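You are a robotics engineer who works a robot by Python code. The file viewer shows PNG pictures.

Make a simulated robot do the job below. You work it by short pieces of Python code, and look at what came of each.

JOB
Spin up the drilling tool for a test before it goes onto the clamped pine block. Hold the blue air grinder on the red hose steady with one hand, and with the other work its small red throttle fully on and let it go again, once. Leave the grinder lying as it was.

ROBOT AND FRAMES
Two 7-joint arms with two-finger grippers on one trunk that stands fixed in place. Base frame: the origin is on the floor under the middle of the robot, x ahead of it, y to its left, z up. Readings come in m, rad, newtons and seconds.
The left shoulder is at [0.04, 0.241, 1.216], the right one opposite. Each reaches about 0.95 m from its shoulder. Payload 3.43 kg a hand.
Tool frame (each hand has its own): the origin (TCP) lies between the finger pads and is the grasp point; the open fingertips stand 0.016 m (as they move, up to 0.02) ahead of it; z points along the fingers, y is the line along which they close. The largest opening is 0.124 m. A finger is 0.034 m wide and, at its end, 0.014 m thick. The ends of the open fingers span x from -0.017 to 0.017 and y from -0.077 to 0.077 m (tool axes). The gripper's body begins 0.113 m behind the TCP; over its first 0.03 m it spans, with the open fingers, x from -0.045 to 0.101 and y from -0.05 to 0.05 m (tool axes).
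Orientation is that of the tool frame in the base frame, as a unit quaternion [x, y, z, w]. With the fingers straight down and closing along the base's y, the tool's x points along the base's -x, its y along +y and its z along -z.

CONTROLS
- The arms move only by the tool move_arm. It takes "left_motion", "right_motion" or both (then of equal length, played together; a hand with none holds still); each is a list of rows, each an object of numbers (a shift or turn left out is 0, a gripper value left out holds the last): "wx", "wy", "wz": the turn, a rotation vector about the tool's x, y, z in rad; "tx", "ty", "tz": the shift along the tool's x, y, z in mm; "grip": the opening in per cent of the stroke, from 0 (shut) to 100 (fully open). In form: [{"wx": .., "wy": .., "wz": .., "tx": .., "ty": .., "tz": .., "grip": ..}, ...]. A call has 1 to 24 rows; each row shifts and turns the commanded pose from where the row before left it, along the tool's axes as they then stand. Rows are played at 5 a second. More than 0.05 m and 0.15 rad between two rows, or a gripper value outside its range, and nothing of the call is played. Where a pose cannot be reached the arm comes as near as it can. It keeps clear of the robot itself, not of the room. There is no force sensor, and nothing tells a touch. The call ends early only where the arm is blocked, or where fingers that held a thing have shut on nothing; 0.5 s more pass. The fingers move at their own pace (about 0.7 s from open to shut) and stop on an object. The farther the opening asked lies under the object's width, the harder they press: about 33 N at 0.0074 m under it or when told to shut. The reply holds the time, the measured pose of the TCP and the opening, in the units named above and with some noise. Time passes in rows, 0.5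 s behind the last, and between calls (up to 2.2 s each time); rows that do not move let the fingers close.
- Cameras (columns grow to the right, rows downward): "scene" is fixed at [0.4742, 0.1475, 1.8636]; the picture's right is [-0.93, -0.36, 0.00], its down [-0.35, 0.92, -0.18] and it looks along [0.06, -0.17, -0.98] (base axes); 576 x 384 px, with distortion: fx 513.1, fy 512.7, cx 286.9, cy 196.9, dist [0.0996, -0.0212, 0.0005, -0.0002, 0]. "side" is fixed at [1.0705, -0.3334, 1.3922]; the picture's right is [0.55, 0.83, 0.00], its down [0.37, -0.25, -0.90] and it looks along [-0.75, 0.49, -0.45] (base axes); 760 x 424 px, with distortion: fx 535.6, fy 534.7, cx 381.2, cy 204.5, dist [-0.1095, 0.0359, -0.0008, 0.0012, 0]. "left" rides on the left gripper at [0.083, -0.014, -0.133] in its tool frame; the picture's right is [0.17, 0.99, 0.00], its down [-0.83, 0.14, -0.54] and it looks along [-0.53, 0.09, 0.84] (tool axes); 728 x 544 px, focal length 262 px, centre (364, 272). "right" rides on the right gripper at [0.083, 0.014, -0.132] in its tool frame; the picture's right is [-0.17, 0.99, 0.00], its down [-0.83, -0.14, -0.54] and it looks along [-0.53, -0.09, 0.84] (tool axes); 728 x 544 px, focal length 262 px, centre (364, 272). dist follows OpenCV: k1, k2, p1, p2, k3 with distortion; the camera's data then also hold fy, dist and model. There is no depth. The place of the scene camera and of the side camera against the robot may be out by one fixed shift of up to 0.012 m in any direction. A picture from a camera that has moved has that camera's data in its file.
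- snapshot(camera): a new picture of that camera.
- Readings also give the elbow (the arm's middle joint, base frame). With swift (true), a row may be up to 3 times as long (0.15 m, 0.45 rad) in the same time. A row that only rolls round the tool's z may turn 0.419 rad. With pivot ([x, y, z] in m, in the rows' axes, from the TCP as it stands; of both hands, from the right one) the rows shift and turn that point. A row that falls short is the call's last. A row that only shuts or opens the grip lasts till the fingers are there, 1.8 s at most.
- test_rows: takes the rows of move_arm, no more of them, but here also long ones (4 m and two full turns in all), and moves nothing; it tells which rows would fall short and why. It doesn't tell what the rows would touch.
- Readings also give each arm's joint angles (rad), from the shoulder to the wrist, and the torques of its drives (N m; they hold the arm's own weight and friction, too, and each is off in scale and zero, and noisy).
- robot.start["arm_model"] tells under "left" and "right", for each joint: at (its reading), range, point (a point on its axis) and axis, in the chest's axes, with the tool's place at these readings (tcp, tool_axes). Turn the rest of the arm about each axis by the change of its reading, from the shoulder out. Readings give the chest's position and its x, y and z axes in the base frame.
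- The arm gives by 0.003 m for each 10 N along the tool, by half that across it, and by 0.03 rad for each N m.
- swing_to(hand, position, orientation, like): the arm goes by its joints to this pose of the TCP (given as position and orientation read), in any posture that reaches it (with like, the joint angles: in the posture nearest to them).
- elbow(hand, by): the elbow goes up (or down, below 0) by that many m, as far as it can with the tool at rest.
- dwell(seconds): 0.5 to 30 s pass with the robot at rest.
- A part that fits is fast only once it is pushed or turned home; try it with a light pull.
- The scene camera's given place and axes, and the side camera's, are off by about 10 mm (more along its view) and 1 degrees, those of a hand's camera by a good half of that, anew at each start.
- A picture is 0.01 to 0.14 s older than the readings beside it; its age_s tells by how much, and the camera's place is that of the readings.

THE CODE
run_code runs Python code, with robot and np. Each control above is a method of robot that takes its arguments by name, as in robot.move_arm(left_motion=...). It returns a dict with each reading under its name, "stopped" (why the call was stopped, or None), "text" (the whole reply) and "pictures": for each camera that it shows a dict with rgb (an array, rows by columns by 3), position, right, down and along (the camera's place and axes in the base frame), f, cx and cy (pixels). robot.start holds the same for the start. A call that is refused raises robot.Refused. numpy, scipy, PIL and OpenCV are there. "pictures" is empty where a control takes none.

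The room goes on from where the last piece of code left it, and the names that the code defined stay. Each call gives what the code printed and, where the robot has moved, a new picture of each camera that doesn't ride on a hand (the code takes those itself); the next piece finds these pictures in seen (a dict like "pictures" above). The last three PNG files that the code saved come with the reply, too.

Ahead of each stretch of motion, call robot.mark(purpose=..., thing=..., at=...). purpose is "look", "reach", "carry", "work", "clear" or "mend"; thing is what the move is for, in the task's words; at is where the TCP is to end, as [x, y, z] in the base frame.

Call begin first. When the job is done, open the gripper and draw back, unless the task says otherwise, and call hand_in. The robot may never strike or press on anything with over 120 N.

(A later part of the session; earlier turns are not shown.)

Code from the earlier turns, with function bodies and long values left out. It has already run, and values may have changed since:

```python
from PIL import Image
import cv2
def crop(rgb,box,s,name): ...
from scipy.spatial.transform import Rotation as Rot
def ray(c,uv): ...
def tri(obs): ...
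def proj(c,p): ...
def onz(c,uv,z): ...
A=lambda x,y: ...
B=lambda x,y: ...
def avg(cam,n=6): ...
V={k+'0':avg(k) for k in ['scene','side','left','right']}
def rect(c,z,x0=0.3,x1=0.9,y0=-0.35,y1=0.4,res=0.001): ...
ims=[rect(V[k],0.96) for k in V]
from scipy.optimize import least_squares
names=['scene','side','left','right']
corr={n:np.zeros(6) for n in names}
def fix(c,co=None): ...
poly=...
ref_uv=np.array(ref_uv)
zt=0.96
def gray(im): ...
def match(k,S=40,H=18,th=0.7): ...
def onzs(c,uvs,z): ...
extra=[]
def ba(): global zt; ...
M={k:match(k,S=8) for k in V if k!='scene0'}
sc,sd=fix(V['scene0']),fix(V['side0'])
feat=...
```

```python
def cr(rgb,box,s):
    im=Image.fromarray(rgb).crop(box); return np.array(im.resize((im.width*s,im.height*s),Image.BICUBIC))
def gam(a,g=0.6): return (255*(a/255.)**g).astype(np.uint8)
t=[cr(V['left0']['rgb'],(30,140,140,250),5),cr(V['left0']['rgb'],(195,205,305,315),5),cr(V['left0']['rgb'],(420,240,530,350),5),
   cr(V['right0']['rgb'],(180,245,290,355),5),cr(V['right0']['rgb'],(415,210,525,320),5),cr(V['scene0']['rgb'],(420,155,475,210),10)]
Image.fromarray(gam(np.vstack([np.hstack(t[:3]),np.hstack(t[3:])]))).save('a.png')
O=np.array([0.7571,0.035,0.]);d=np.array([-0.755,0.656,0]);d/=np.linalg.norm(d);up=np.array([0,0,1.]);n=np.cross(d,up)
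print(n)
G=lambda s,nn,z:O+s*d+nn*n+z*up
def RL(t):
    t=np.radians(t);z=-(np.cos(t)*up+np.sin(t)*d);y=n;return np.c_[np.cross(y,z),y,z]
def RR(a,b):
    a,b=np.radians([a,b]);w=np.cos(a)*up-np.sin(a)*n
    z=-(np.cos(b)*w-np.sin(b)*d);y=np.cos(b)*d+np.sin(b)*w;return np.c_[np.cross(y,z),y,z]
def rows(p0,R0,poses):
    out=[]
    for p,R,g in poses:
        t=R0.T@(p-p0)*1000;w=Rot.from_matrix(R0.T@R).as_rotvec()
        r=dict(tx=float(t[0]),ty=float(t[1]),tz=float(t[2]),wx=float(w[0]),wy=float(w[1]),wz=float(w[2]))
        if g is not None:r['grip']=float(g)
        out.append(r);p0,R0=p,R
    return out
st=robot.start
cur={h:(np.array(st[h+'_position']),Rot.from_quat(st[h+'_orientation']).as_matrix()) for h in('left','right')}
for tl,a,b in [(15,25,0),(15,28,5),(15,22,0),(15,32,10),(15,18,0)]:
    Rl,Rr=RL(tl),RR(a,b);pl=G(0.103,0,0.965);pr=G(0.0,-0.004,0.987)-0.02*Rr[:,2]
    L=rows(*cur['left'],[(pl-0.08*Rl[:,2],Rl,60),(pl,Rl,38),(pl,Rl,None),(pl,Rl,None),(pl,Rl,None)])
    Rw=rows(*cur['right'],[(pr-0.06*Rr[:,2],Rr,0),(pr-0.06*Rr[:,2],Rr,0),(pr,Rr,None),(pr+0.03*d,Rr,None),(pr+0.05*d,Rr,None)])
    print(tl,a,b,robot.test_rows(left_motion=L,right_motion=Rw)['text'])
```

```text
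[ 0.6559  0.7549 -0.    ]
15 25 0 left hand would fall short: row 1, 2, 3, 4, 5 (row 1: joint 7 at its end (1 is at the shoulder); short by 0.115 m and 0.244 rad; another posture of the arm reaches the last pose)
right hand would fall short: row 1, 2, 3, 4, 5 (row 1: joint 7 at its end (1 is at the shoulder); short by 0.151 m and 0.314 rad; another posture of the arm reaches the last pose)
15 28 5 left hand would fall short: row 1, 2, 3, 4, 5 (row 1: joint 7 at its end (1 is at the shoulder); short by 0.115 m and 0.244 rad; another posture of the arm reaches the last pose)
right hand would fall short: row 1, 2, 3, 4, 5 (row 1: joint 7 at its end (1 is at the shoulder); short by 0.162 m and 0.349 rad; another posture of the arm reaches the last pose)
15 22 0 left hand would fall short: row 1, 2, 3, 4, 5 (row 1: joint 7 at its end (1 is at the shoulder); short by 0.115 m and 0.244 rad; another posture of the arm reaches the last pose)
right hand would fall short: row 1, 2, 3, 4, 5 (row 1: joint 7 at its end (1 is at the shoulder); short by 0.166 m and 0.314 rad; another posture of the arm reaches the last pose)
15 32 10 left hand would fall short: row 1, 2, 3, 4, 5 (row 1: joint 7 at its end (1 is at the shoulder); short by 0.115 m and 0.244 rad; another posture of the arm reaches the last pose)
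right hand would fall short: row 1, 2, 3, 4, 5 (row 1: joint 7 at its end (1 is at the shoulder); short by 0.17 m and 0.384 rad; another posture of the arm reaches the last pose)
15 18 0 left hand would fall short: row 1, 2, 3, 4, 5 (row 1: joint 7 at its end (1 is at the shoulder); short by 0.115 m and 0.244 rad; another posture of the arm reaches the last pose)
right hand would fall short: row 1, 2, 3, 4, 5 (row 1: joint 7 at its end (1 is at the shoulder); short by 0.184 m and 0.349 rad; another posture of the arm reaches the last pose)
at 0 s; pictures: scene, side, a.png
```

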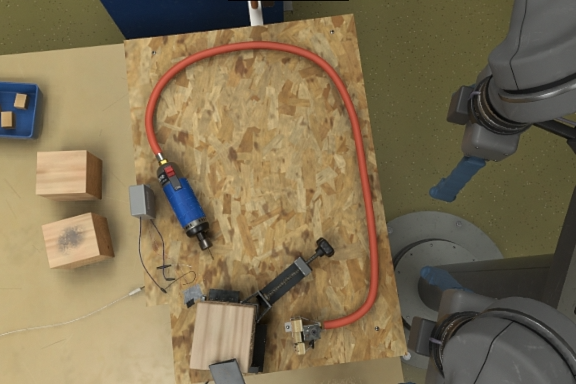

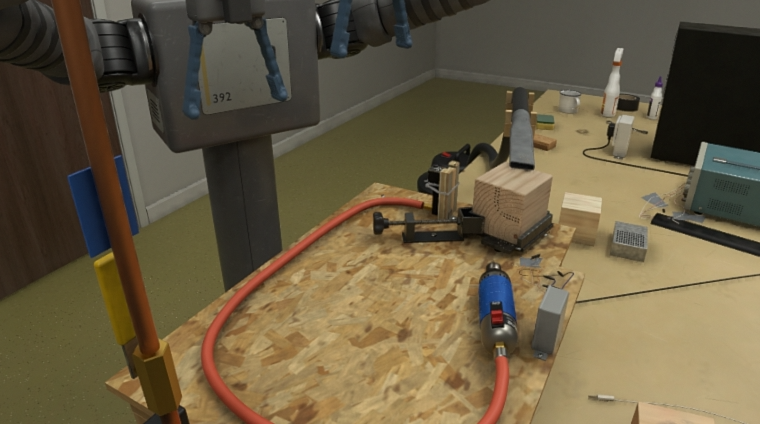

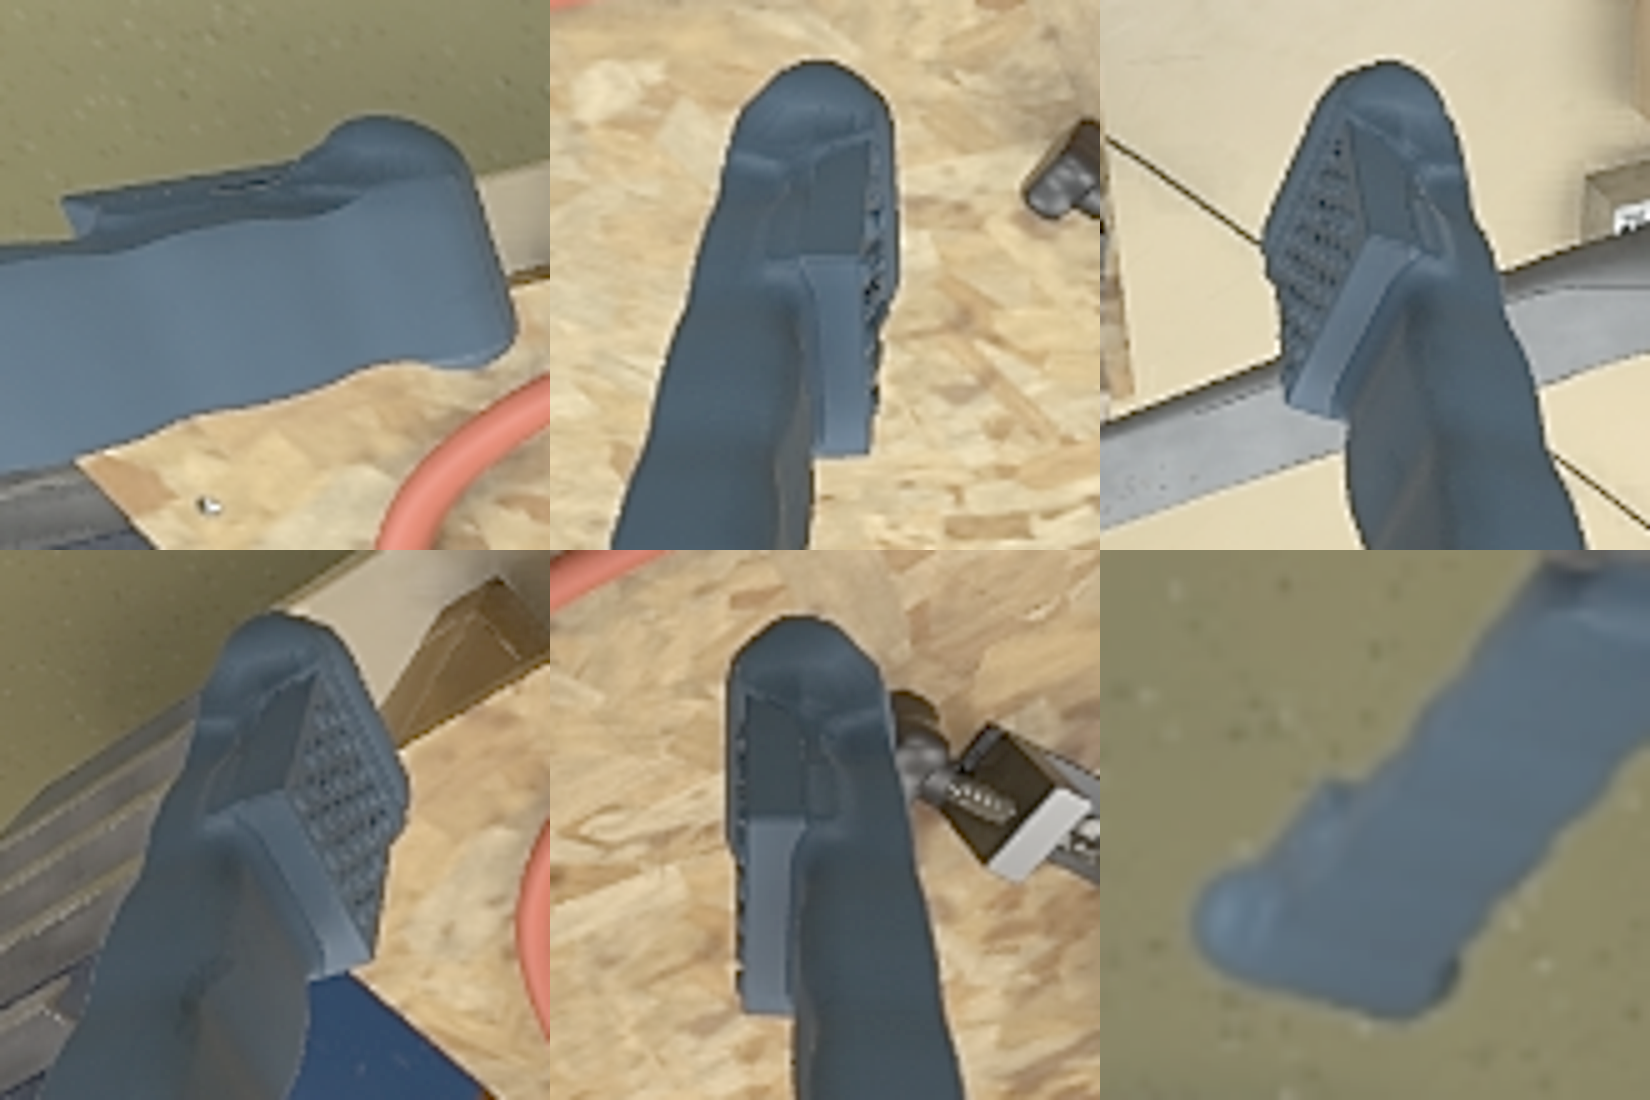

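```python
AM=robot.start['arm_model'];chest=np.array([0,0,1.2155])
def fk(h,q,full=False):
    m=AM[h];R=np.eye(3);t=np.zeros(3);pts=[]
    for i in range(7):
        p=np.array(m['point'][i]);a=np.array(m['axis'][i]);a=a/np.linalg.norm(a)
        pts.append(R@p+t+chest)
        Ri=Rot.from_rotvec(a*(q[i]-m['at'][i])).as_matrix()
        t=R@(p-Ri@p)+t;R=R@Ri
    p=R@np.array(m['tcp'])+t+chest;Rt=R@np.array(m['tool_axes']).T
    return (p,Rt,np.array(pts)) if full else (p,Rt)
def ik(h,p,R,q0,ez=None,free7=False):
    lo,hi=np.array(AM[h]['range']).T
    if free7: lo=lo.copy();hi=hi.copy();lo[6]=-7;hi[6]=7
    def f(q):
        pp,RR_,pts=fk(h,q,True)
        return np.r_[pp-p,0.3*Rot.from_matrix(R.T@RR_).as_rotvec(),0 if ez is None else 0.1*(pts[3][2]-ez),1e-4*(q-q0)]
    s=least_squares(f,np.clip(q0,lo+1e-3,hi-1e-3),bounds=(lo,hi));return s.x,np.linalg.norm(s.fun[:6])
F=np.diag([-1,-1,1.])
pl=G(0.103,0,0.965)
for nm,Rl in [('cam+d 15',RL(15)),('cam-d 30',RL(30)@F),('cam-d 45',RL(45)@F)]:
    q=np.array(AM['left']['at'])
    for ez in [1.42,1.35,1.25,1.15,1.05]:
        q,e=ik('left',pl,Rl,q,ez,True);print(nm,ez,q.round(2),round(e,4),fk('left',q,True)[2][3])
for a,b in [(25,0),(30,8),(20,0),(35,15)]:
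    Rr=RR(a,b)@F;pr=G(0.0,-0.004,0.987)-0.02*Rr[:,2];q=np.array(AM['right']['at'])
    for ez in [1.3,1.2]:
        q,e=ik('right',pr,Rr,q,ez);print(a,b,ez,q.round(2),round(e,4),fk('right',q,True)[2][[3,5]].ravel())
print(tri([(sc,(257,22)),(fix(V['right0']),(277,362))]), tri([(fix(V['left0']),(100,305)),(fix(V['right0']),(277,365))]))
```

```text
cam+d 15 1.42 [ 2.05  0.17 -2.57  1.28 -0.89  0.87 -3.54] 0.0006 [0.3745 0.2881 1.3608]
cam+d 15 1.35 [ 2.02  0.22 -2.48  1.27 -1.02  0.91 -3.49] 0.0 [0.3768 0.3017 1.35  ]
cam+d 15 1.25 [ 1.69  0.42 -1.83  1.27 -1.82  1.36 -3.41] 0.0 [0.3847 0.3643 1.25  ]
cam+d 15 1.15 [ 1.35  0.41 -1.22  1.27 -2.43  1.8  -3.62] 0.0 [0.3817 0.36   1.15  ]
cam+d 15 1.05 [ 1.16  0.31 -0.86  1.28 -2.86  2.09 -3.86] 0.0004 [0.375  0.3294 1.0925]
cam-d 30 1.42 [ 2.09  0.32 -2.57  1.52 -0.95  0.44 -0.16] 0.0004 [0.3602 0.3386 1.3677]
cam-d 30 1.35 [ 2.04  0.38 -2.46  1.52 -1.18  0.52 -0.06] 0.0 [0.3613 0.3588 1.35  ]
cam-d 30 1.25 [ 1.71  0.58 -1.89  1.52 -1.82  0.96 -0.01] 0.0 [0.3606 0.4178 1.25  ]
cam-d 30 1.15 [ 1.34  0.59 -1.33  1.52 -2.25  1.36 -0.2 ] 0.0 [0.3539 0.421  1.15  ]
cam-d 30 1.05 [ 1.    0.42 -0.76  1.52 -2.75  1.8  -0.54] 0.0 [0.3416 0.3709 1.05  ]
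cam-d 45 1.42 [ 2.06  0.44 -2.57  1.68 -2.    0.1   0.95] 0.0006 [0.3512 0.3821 1.3514]
cam-d 45 1.35 [ 2.06  0.44 -2.56  1.67 -1.99  0.1   0.93] 0.0 [0.3512 0.3833 1.35  ]
cam-d 45 1.25 [ 1.73  0.69 -2.01  1.67 -1.98  0.55  0.35] 0.0 [0.3394 0.4517 1.25  ]
cam-d 45 1.15 [ 1.33  0.74 -1.45  1.67 -2.21  0.92  0.06] 0.0 [0.3249 0.4642 1.15  ]
cam-d 45 1.05 [ 0.96  0.61 -0.89  1.67 -2.5   1.3  -0.26] 0.0 [0.308  0.4308 1.05  ]
25 0 1.3 [ 1.86 -0.02 -2.35  0.8  -0.91  1.01 -0.62] 0.0 [ 0.3966 -0.2123  1.3     0.681  -0.0526  1.2271]
25 0 1.2 [ 1.51  0.09 -1.37  0.8  -2.1   1.47 -0.59] 0.0 [ 0.4073 -0.2424  1.2     0.681  -0.0526  1.2271]
30 8 1.3 [ 1.87 -0.03 -2.56  0.75 -0.39  1.   -0.96] 0.0 [ 0.3965 -0.2119  1.3     0.6962 -0.0913  1.2142]
30 8 1.2 [ 1.52  0.13 -1.42  0.75 -1.82  1.37 -0.72] 0.0 [ 0.4069 -0.258   1.2     0.6962 -0.0913  1.2142]
20 0 1.3 [ 1.85 -0.15 -2.57  0.6  -0.69  1.18 -0.78] 0.0003 [ 0.3925 -0.1686  1.2903  0.6947 -0.0365  1.236 ]
20 0 1.2 [ 1.5  -0.04 -1.21  0.6  -2.32  1.64 -0.75] 0.0 [ 0.4047 -0.1982  1.2     0.695  -0.0365  1.236 ]
35 15 1.3 [ 1.82  0.   -2.57  0.68 -0.22  1.08 -1.18] 0.0004 [ 0.4016 -0.2245  1.2794  0.7094 -0.1239  1.1968]
35 15 1.2 [ 1.52  0.15 -1.51  0.67 -1.51  1.31 -0.9 ] 0.0 [ 0.4066 -0.2641  1.2     0.7099 -0.1238  1.1967]
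(array([ 0.705 , -0.3003,  0.9309]), [0.0092, 0.0092]) (array([ 0.7203, -0.314 ,  0.9317]), [0.0017, 0.0017])
at 0 s; pictures: none, as the robot has not moved
```

```python
from scipy.spatial.transform import Slerp
from scipy.spatial import cKDTree
def prof(N,r=3):
    v=np.minimum(1,np.minimum(np.arange(1,N+1),np.arange(N,0,-1))/r);return np.cumsum(v)/v.sum()
def path(p0,R0,p1,R1,N,ctrl=None,g0=None,g1=None,r=3):
    u=prof(N,r);S=Slerp([0,1],Rot.from_matrix([R0,R1]));c=(p0+p1)/2 if ctrl is None else np.array(ctrl)
    return [((1-t)**2*p0+2*t*(1-t)*c+t*t*p1,S(min(t,1)).as_matrix(),None if g1 is None else (g1 if t>0.55 else g0)) for t in u]
box=np.array([(x,y,z) for x in np.linspace(-.045,.101,12) for y in np.linspace(-.05,.05,9) for z in(-.113,-.13,-.15,-.17)]+
 [(.06*np.cos(a),.06*np.sin(a),z) for a in np.linspace(0,6.28,20) for z in np.linspace(-.16,-.3,8)])
def clear(a,b): return cKDTree(box@a[1].T+a[0]).query(box@b[1].T+b[0])[0].min()
Rl=RL(39)@F;Rr=RR(27,5)@F
pl=G(0.100,0,0.963);pl0=G(0.122,0,1.04)
tipR=np.array([-0.010,-0.007,0.012])
pr0=G(-0.015,-0.03,1.045)-Rr@tipR
pr1=G(0.008,-0.005,0.996)-Rr@tipR;pr2=pr1+0.032*d
print(Rr[:,1]@d,pl0,pr0,clear((pl,Rl),(pr2,Rr)))
PL=path(*cur['left'],pl0,Rl,20,ctrl=[0.56,0.17,1.19],g0=100,g1=60)
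PR=path(*cur['right'],pr0,Rr,20,ctrl=[0.62,-0.13,1.16],g0=100,g1=0)
print([round(clear(a,b),3) for a,b in zip(PL,PR)])
L=rows(*cur['left'],PL+[(pl,Rl,None),(pl,Rl,36),(pl,Rl,None)]);Rw=rows(*cur['right'],PR+[(pr0,Rr,None),(pr1,Rr,None),(pr2,Rr,None)])
for X in(L,Rw): print(max(np.linalg.norm([r['wx'],r['wy'],r['wz']]) for r in X[:20]),max(np.linalg.norm([r['tx'],r['ty'],r['tz']]) for r in X[:20]))
tr=robot.test_rows(left_motion=L,right_motion=Rw);print(tr)
```

```text
-0.9961946980917453 [0.665 0.115 1.04 ] [0.7573 0.0001 1.0596] 0.02128346437561623
[np.float64(0.142), np.float64(0.144), np.float64(0.135), np.float64(0.129), np.float64(0.124), np.float64(0.12), np.float64(0.118), np.float64(0.119), np.float64(0.121), np.float64(0.124), np.float64(0.128), np.float64(0.13), np.float64(0.128), np.float64(0.117), np.float64(0.108), np.float64(0.101), np.float64(0.097), np.float64(0.097), np.float64(0.098), np.float64(0.098)]
0.13174251772509585 27.800150275512618
0.13245421413348327 31.407102956907533
{'stopped': None, 'text': 'every row is in reach', 'every row is in reach': '', 'pictures': {}}
at 0 s; pictures: scene, side
```

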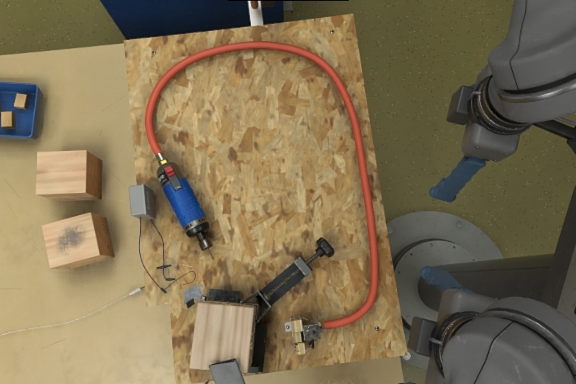

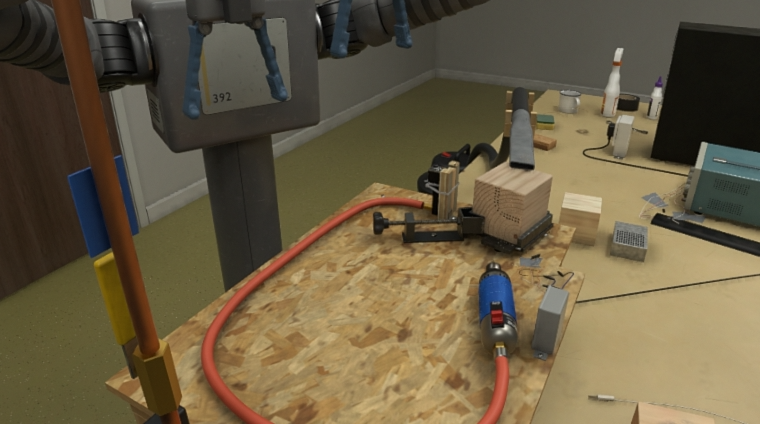

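```python
for h in('left','right'): V[h+'0']['tcp'],V[h+'0']['R']=cur[h]
robot.mark(purpose='reach',thing='blue air grinder',at=pl0.tolist())
res=robot.move_arm(left_motion=L[:20],right_motion=Rw[:20]);print(res['text'])
cur={'left':(pl0,Rl),'right':(pr0,Rr)}
def meas(res,h): return np.array(res[h+'_position']),Rot.from_quat(res[h+'_orientation']).as_matrix()
def avg(cam,n=6):
    rs=[robot.snapshot(camera=cam)['pictures'][cam] for i in range(n)]
    c=dict(rs[-1]);c['rgb']=np.mean([x['rgb'].astype(float) for x in rs],0).round().astype(np.uint8)
    for k in ['position','right','down','along']: c[k]=np.mean([x[k] for x in rs],0)
    c['name']=cam
    if cam in('left','right'): c['tcp'],c['R']=meas(res,cam)
    return c
for k in names: V[k+'1']=avg(k,4)
Image.fromarray(cr(V['left1']['rgb'],(0,0,728,544),2)).save('a.png');Image.fromarray(cr(V['right1']['rgb'],(0,0,728,544),2)).save('b.png')
for h in cur:
    p,R=meas(res,h);print(h,p-cur[h][0],Rot.from_matrix(cur[h][1].T@R).as_rotvec())
```

```text
clock: 4.2
left_position: [0.6367, 0.1286, 1.0847]
left_orientation: [0.825, -0.475, 0.29, 0.105]
left_opening: 0.0739
left_joint angles: [1.222, 0.661, -0.869, 1.702, -2.347, 1.731, -0.698]
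left_joint torques: [19.23, 0.65, 8.8, 3.34, -0.18, -0.4, 0.2]
left_elbow: [0.333, 0.4467, 1.133]
right_position: [0.7177, -0.0288, 1.0829]
right_orientation: [0.807, 0.548, 0.176, -0.129]
right_opening: 0.0001
right_joint angles: [1.595, 0.225, -1.29, 0.878, -2.026, 1.728, -1.075]
right_joint torques: [24.12, 0.59, 7.01, 1.4, 0.27, -0.23, -0.06]
right_elbow: [0.4037, -0.2936, 1.2344]
left joints allow a turn about the tool's z of: [2.443, -4.014]
right joints allow a turn about the tool's z of: [4.363, -1.92]
chest position: [-0.0003, 0.0002, 1.2148]
chest axes: [[1.0, -0.0001, 0.0004], [0.0001, 1.0, 0.0004], [-0.0004, -0.0004, 1.0]]
stopped in row 19 (left hand): the arm was blocked; the commanded pose is now the measured one
left [-0.0283  0.0136  0.0447] [-0.0986 -0.0457  0.2975]
right [-0.0396 -0.0289  0.0233] [ 0.0771 -0.0466 -0.2976]
at 4 s; pictures: scene, side, a.png, b.png
```

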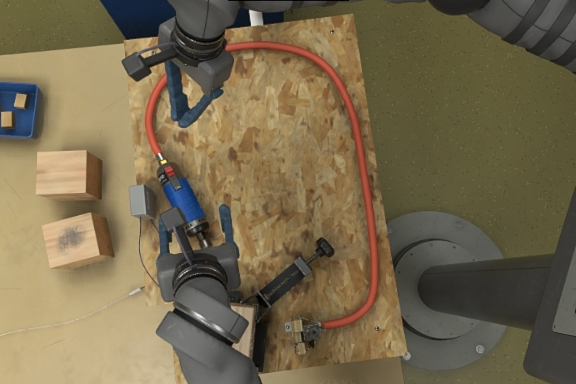

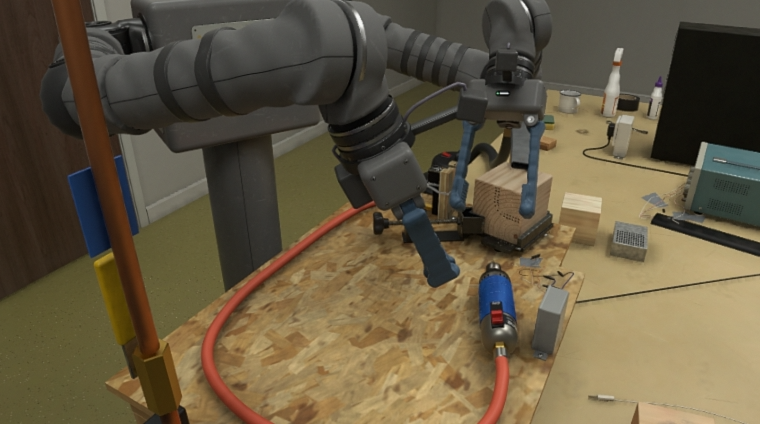

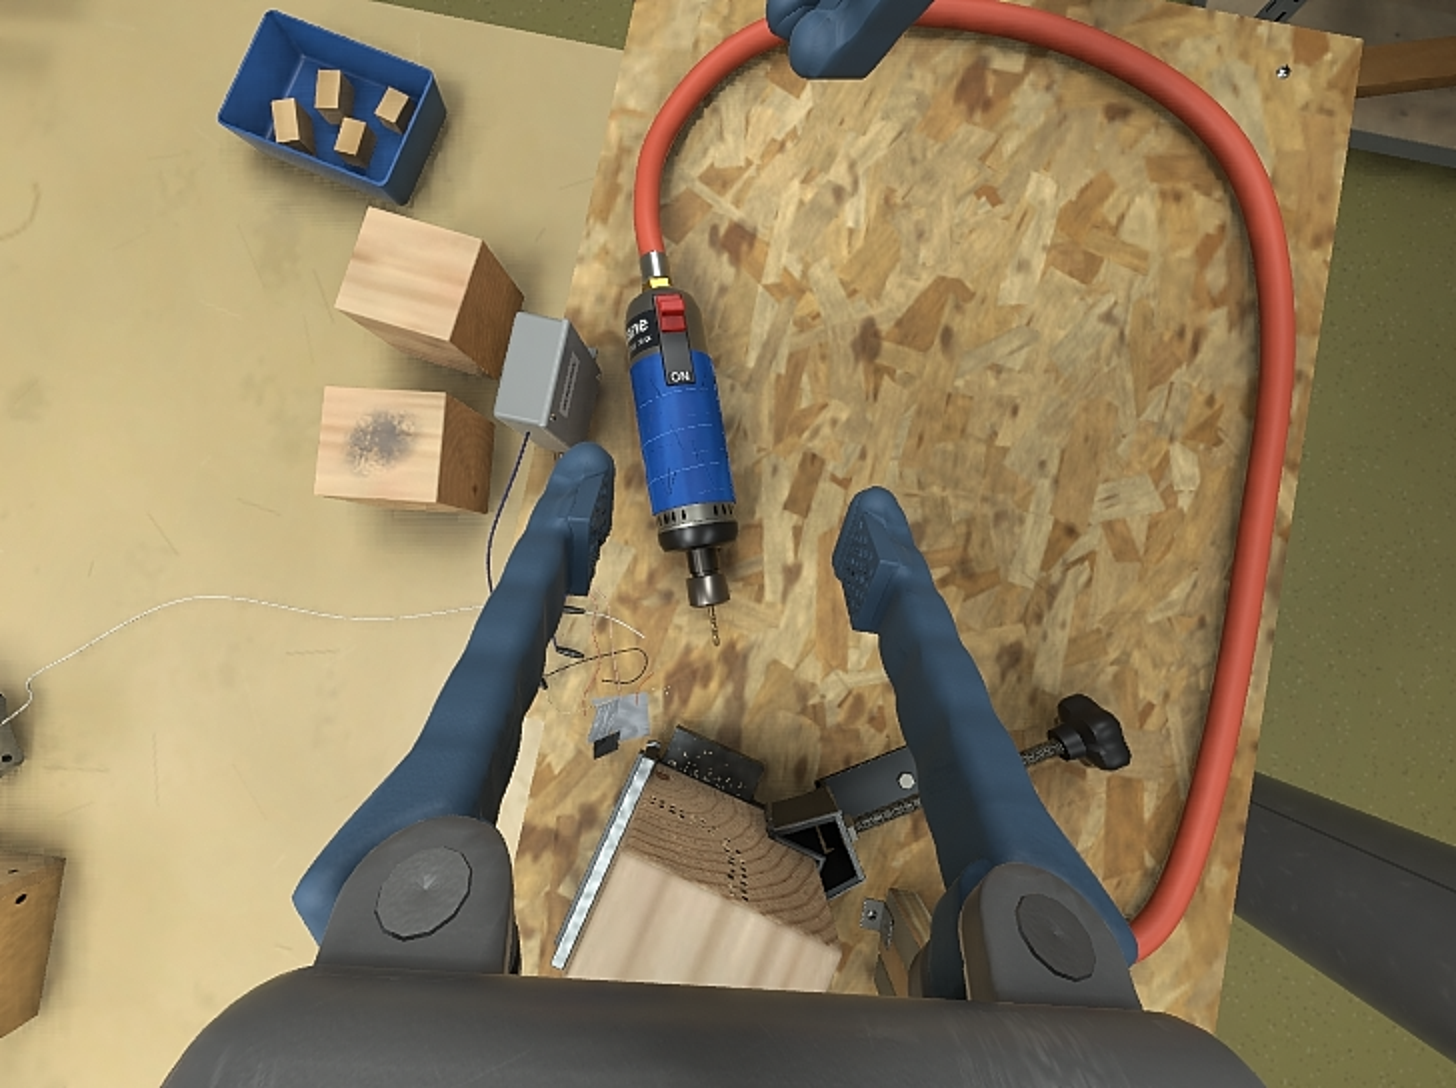

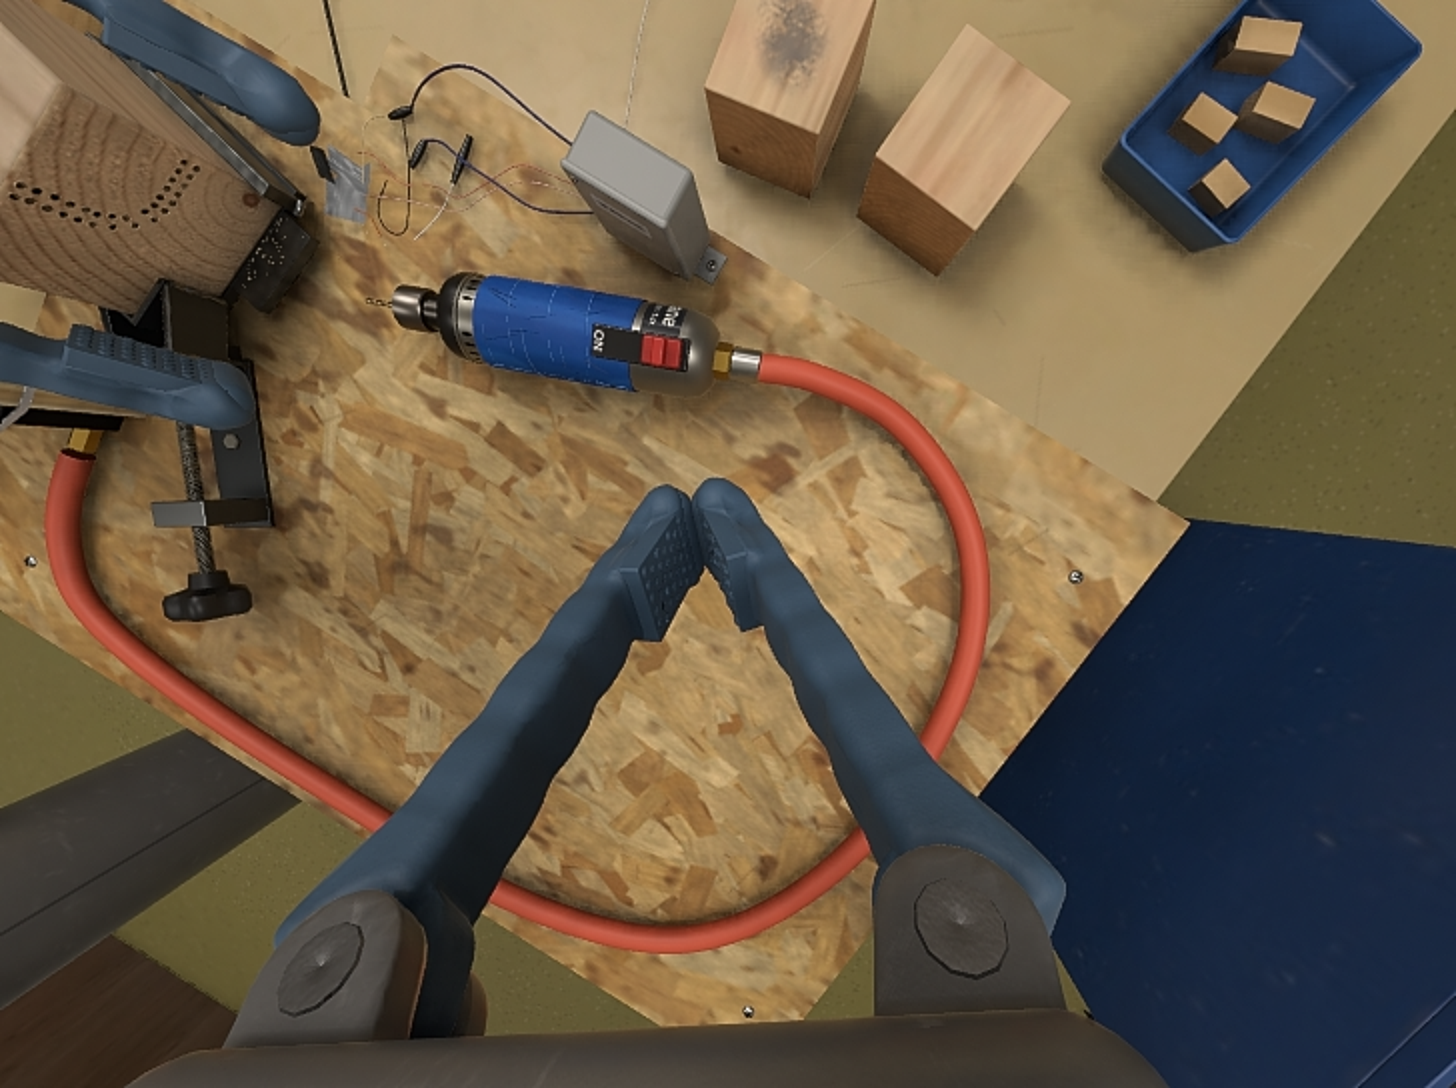

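```python
Image.fromarray(np.hstack([cr(V['side0']['rgb'],(400,0,600,260),4),cr(V['side1']['rgb'],(400,0,600,260),4)])).save('a.png')
Image.fromarray(gam(cr(V['left0']['rgb'],(380,110,728,380),4),0.8)).save('b.png')
Image.fromarray(gam(cr(V['right0']['rgb'],(540,40,728,380),3),0.8)).save('c.png')
print(fk('left',res['left_joint angles'],True))
```

```text
(array([0.6365, 0.1278, 1.0851]), array([[ 0.3785, -0.8449,  0.378 ],
       [-0.7216, -0.5251, -0.4512],
       [ 0.5797, -0.102 , -0.8084]]), array([[0.04  , 0.1683, 1.2155],
       [0.04  , 0.2412, 1.2155],
       [0.1215, 0.3087, 1.1859],
       [0.3324, 0.4473, 1.1306],
       [0.4175, 0.3917, 1.1751],
       [0.5439, 0.2383, 1.2832],
       [0.5647, 0.2135, 1.2387]]))
at 4 s; pictures: a.png, b.png, c.png
```

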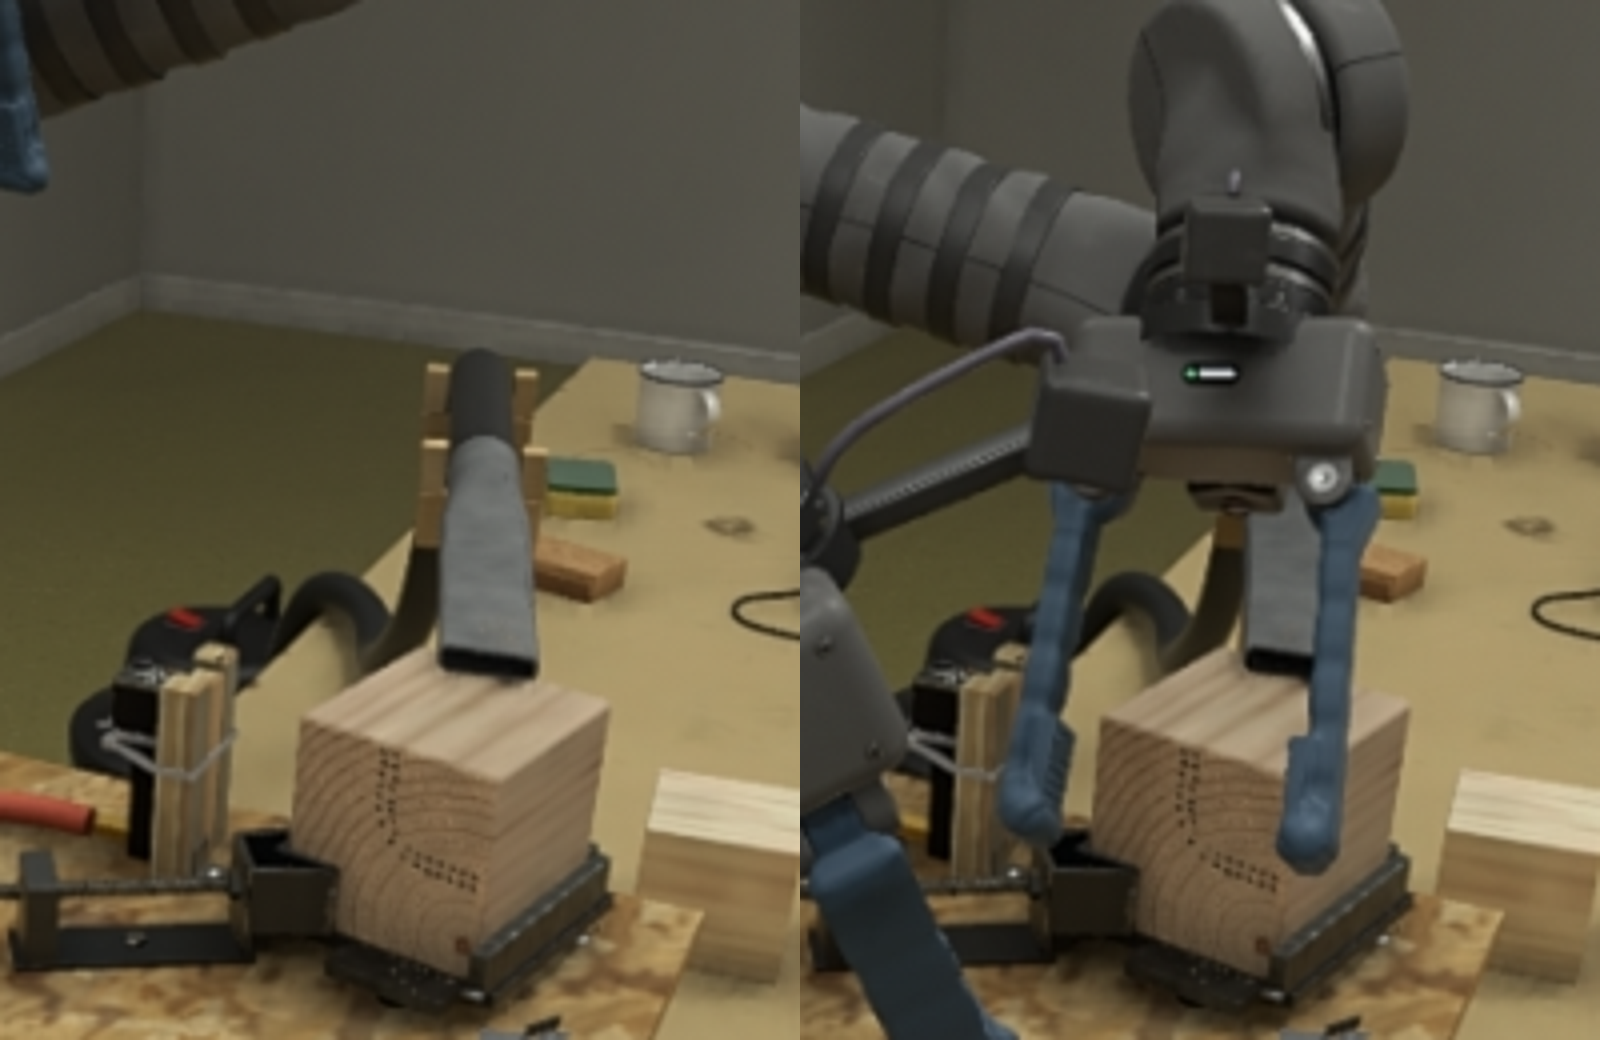

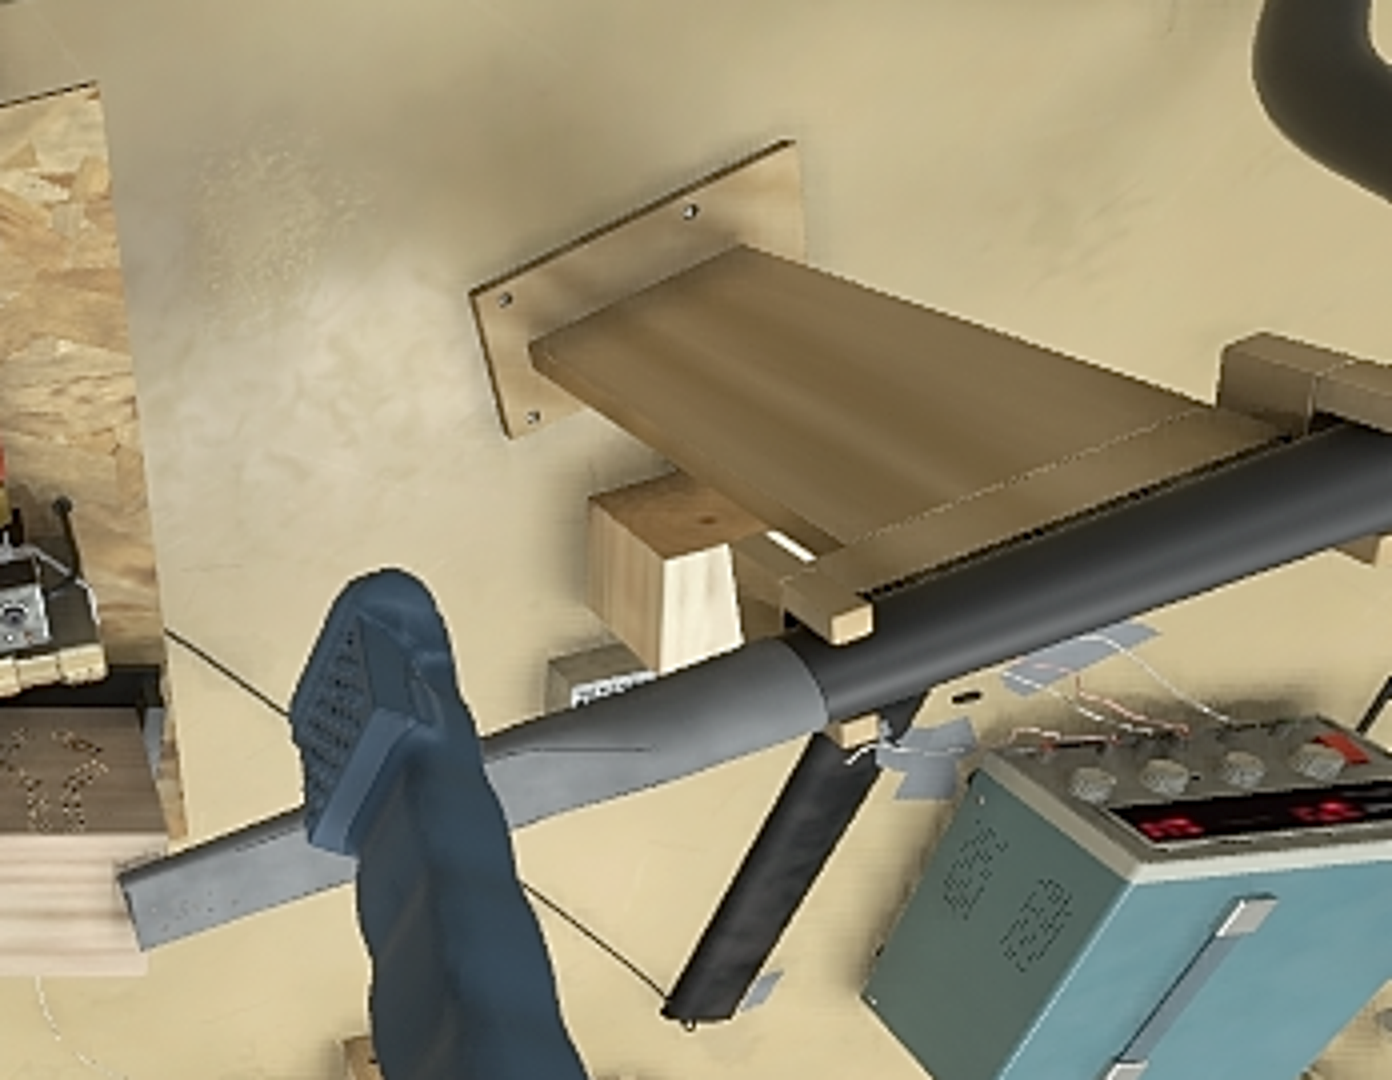

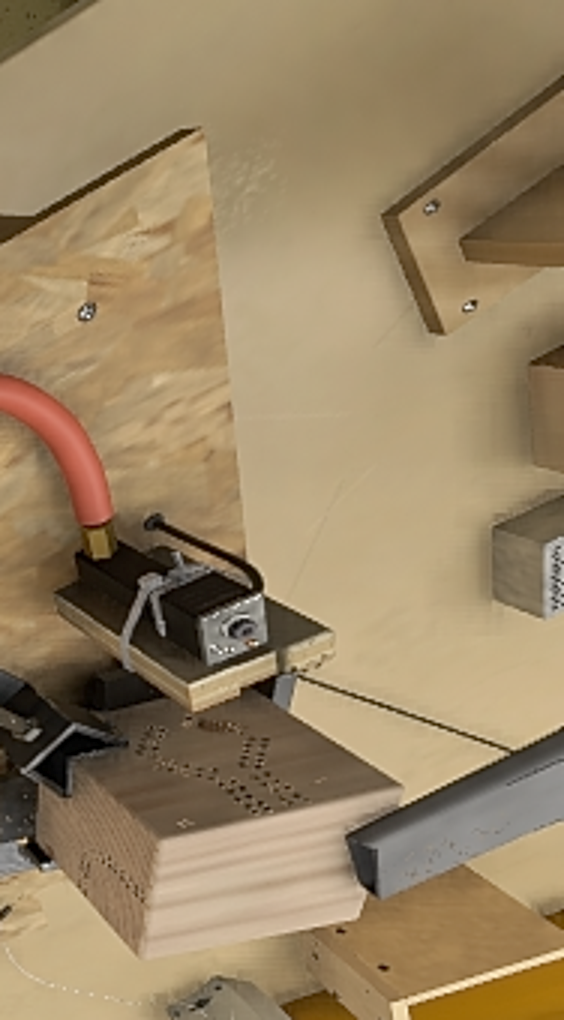

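```python
l0=fix(V['left0'])
print('post',tri([(sd,(400+433/4,443/4)),(l0,(380+850/4,110+622/4))]))
print('post',tri([(sd,(400+536/4,452/4)),(l0,(380+858/4,110+730/4))]))
print('post far',tri([(sd,(400+527/4,372/4)),(l0,(380+1400/4,110+548/4))]))
for k in ['left1','right1']: M[k]=match(k,S=20)
ba()
for k in ['left1','right1']: M[k]=match(k,S=5)
ba()
for k in ['left0','left1','right0','right1']:
    c=V[k];print(k,c['R'].T@(c['position']-c['tcp']),c['R'].T@c['along'],c['R'].T@c['right'])
Image.fromarray(cr(V['left1']['rgb'],(300,120,380,210),12)).save('a.png');Image.fromarray(cr(V['right1']['rgb'],(280,140,390,210),12)).save('b.png')
Image.fromarray(np.hstack([cr(V['side1']['rgb'],(410,230,470,300),10),cr(V['scene1']['rgb'],(160,70,220,140),10)])).save('c.png')
```

```text
post (array([0.3163, 0.4815, 1.0631]), [0.0003, 0.0003])
post (array([0.3545, 0.5189, 1.0623]), [0.0005, 0.0005])
post far (array([0.2443, 0.6331, 1.0642]), [0.0005, 0.0005])
scene [ 0.0027  0.0164 -0.0063 -0.0132 -0.0063  0.0081] [0.0023 0.0022 0.0032]
side [ 0.0001  0.0053 -0.0039 -0.0036  0.0004 -0.0001] [0.001  0.0022 0.0017]
left [ 0.0015  0.0013 -0.0028 -0.0061  0.0031  0.0059] [0.0006 0.0006 0.0024]
right [ 0.0114 -0.004  -0.0024 -0.0021 -0.0039  0.0048] [0.0007 0.0006 0.0023]
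z 0.9403019054216444 0.0018806443847431361
side0 171 0.07 1
left0 109 0.11 0
right0 163 0.28 1
left1 167 0.15 1
right1 114 0.4 7
scene [ 0.0026  0.0159 -0.0067 -0.0137 -0.0061  0.0081] [0.0023 0.0022 0.0032]
side [ 0.0001  0.005  -0.004  -0.0037  0.0003 -0.    ] [0.001  0.0022 0.0017]
left [ 0.0015  0.0013 -0.003  -0.006   0.0031  0.0059] [0.0006 0.0006 0.0024]
right [ 0.0112 -0.004  -0.0027 -0.0021 -0.0036  0.0048] [0.0007 0.0006 0.0023]
z 0.940494640374702 0.0018820232293690461
side0 171 0.06 1
left0 109 0.11 0
right0 163 0.28 1
left1 167 0.11 1
right1 113 0.36 8
left0 [ 0.0839 -0.0153 -0.1333] [-0.5308  0.091   0.8425] [ 0.1668  0.9859 -0.0013]
left1 [ 0.083  -0.0134 -0.1332] [-0.5315  0.0886  0.8424] [0.1647 0.9864 0.0002]
right0 [ 0.0835  0.0133 -0.1312] [-0.5317 -0.0896  0.8421] [-0.1643  0.9864  0.0012]
right1 [ 0.0837  0.0119 -0.1319] [-0.5333 -0.0882  0.8413] [-0.1666  0.986  -0.0024]
at 4 s; pictures: a.png, b.png, c.png
```

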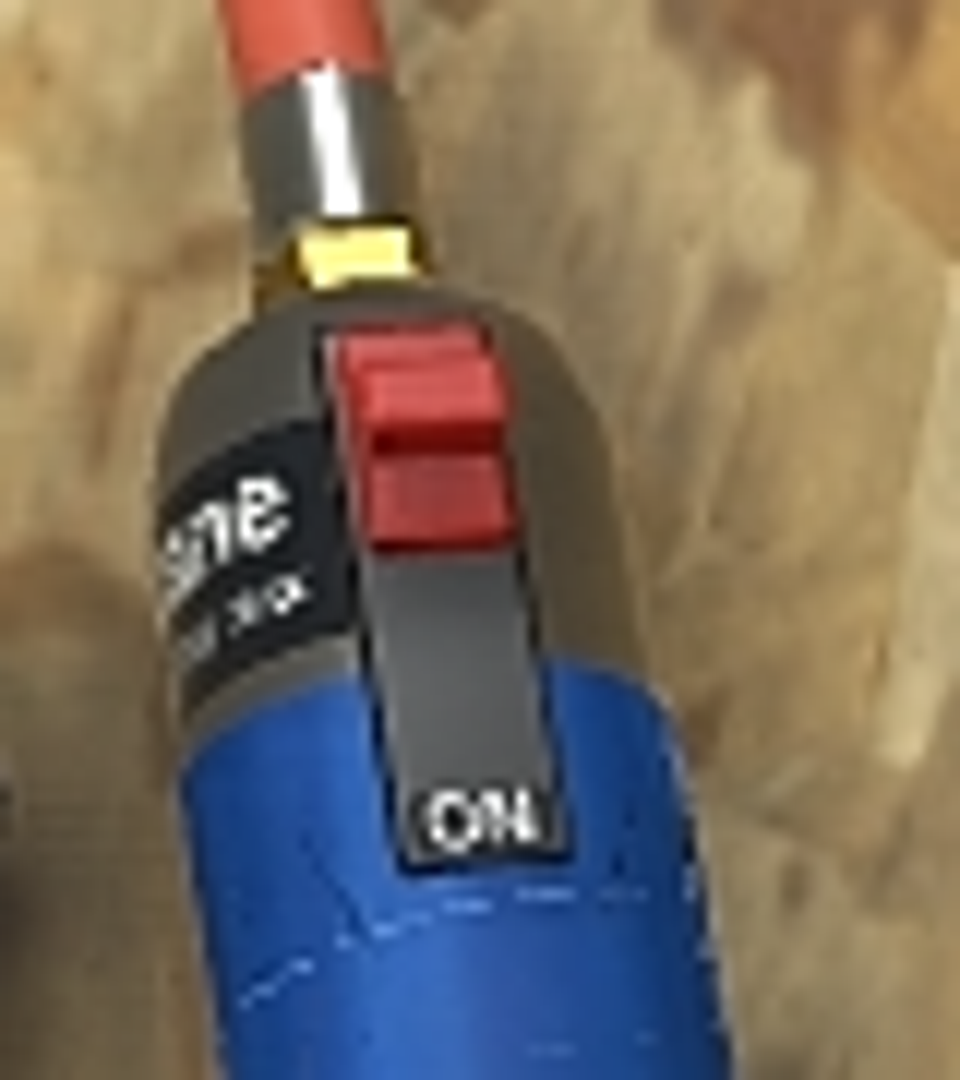

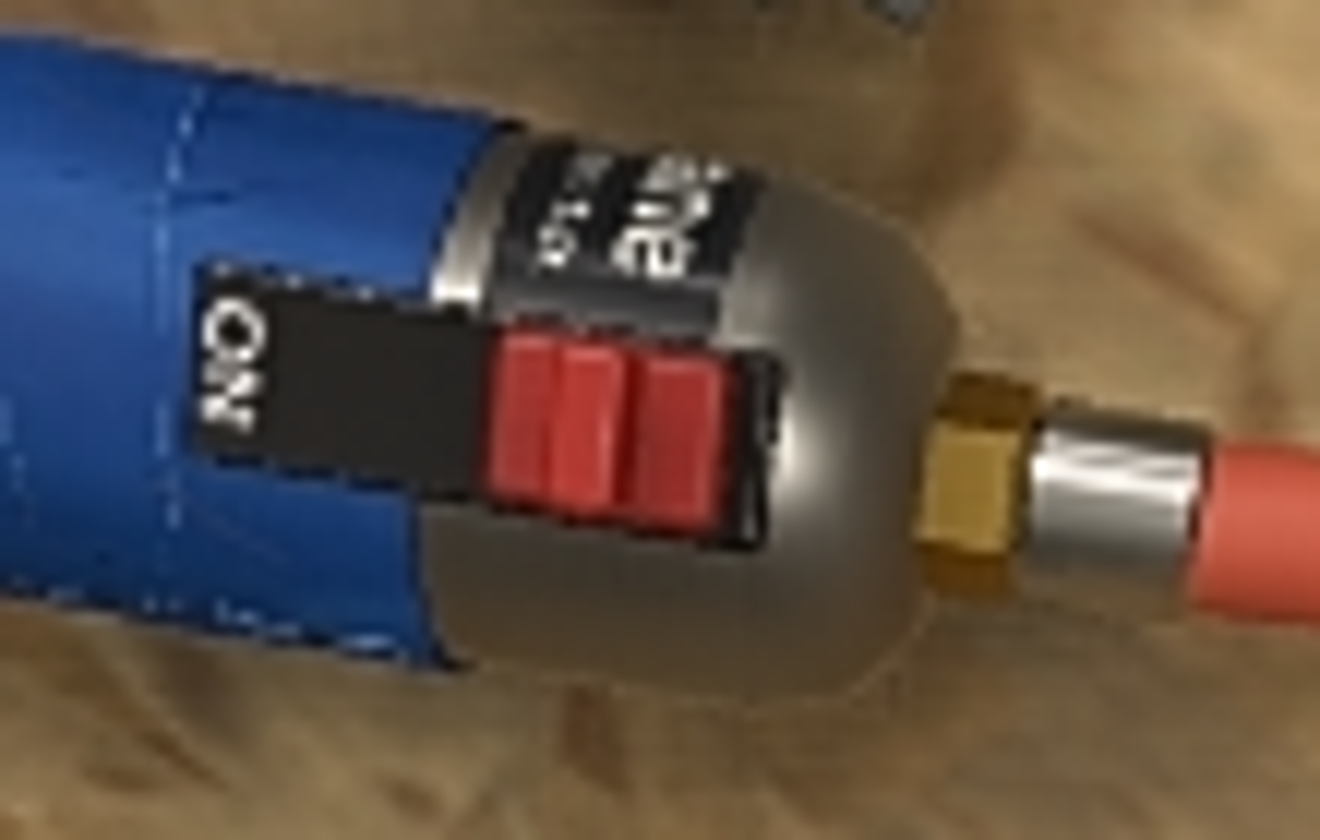

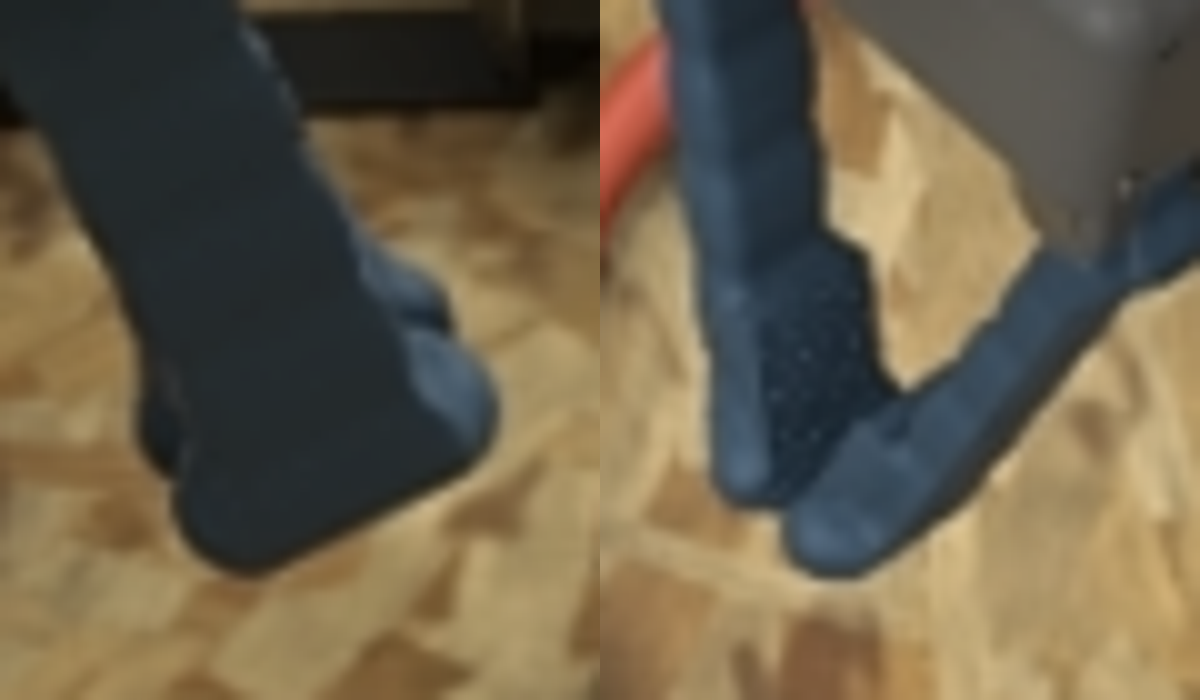

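```python
robot.mark(purpose='mend',thing='left elbow clear of the vacuum stand',at=list(res['left_position']))
res=robot.elbow(hand='left',by=0.2);print(res['text'])
for k in names: V[k+'2']=avg(k,6)
for k in ['left2','right2']: M[k]=match(k,S=6)
ba()
for k in ['left2','right2']:
    c=V[k];print(k,c['R'].T@(c['position']-c['tcp']),c['R'].T@c['along'],c['R'].T@c['right'])
Image.fromarray(gam(np.hstack([cr(V['right2']['rgb'],(300,225,400,325),7),cr(V['left2']['rgb'],(260,210,460,350),5)]))).save('a.png')
Image.fromarray(cr(V['left2']['rgb'],(290,110,400,340),5)).save('b.png');Image.fromarray(cr(V['right2']['rgb'],(170,110,400,220),6)).save('c.png')
```

```text
clock: 6.3
left_position: [0.636, 0.1283, 1.0831]
left_orientation: [0.824, -0.476, 0.289, 0.106]
left_opening: 0.0739
left_joint angles: [2.019, 0.742, -2.021, 1.703, -1.487, 0.902, -0.431]
left_joint torques: [22.3, -3.18, 9.58, -2.08, -0.07, -0.63, 0.07]
left_elbow: [0.3035, 0.4698, 1.3303]
right_position: [0.718, -0.0294, 1.0833]
right_orientation: [0.806, 0.551, 0.175, -0.13]
right_opening: 0.0001
right_joint angles: [1.595, 0.229, -1.292, 0.88, -2.025, 1.733, -1.082]
right_joint torques: [24.58, 0.63, 7.42, 1.0, 0.23, -0.24, -0.08]
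right_elbow: [0.4033, -0.2902, 1.2337]
chest position: [-0.0, 0.0005, 1.2148]
chest axes: [[1.0, 0.0, 0.0001], [0.0, 1.0, 0.0001], [-0.0001, -0.0001, 1.0]]
scene [-0.0023  0.0151 -0.0061 -0.0139 -0.0017  0.006 ] [0.0021 0.0019 0.003 ]
side [ 0.0011  0.0049 -0.0043 -0.0045 -0.0009 -0.0012] [0.001  0.0021 0.0016]
left [ 0.0005  0.0014 -0.0026 -0.006   0.004   0.0041] [0.0005 0.0006 0.0022]
right [ 0.0114 -0.0021 -0.0018 -0.0006 -0.0052 -0.0023] [0.0006 0.0006 0.0022]
z 0.940374256556039 0.0017637856884367457
side0 171 0.05 1
left0 109 0.08 0
right0 163 0.08 1
left1 167 0.65 3
right1 113 2.22 83
left2 168 1.44 55
right2 119 0.4 2
left2 [ 0.0847 -0.0132 -0.1324] [-0.5296  0.0905  0.8434] [0.1687 0.9857 0.0001]
right2 [ 0.0827  0.0123 -0.1322] [-0.5333 -0.0877  0.8413] [-0.1662  0.9861 -0.0026]
at 6 s; pictures: scene, side, a.png, b.png, c.png
```

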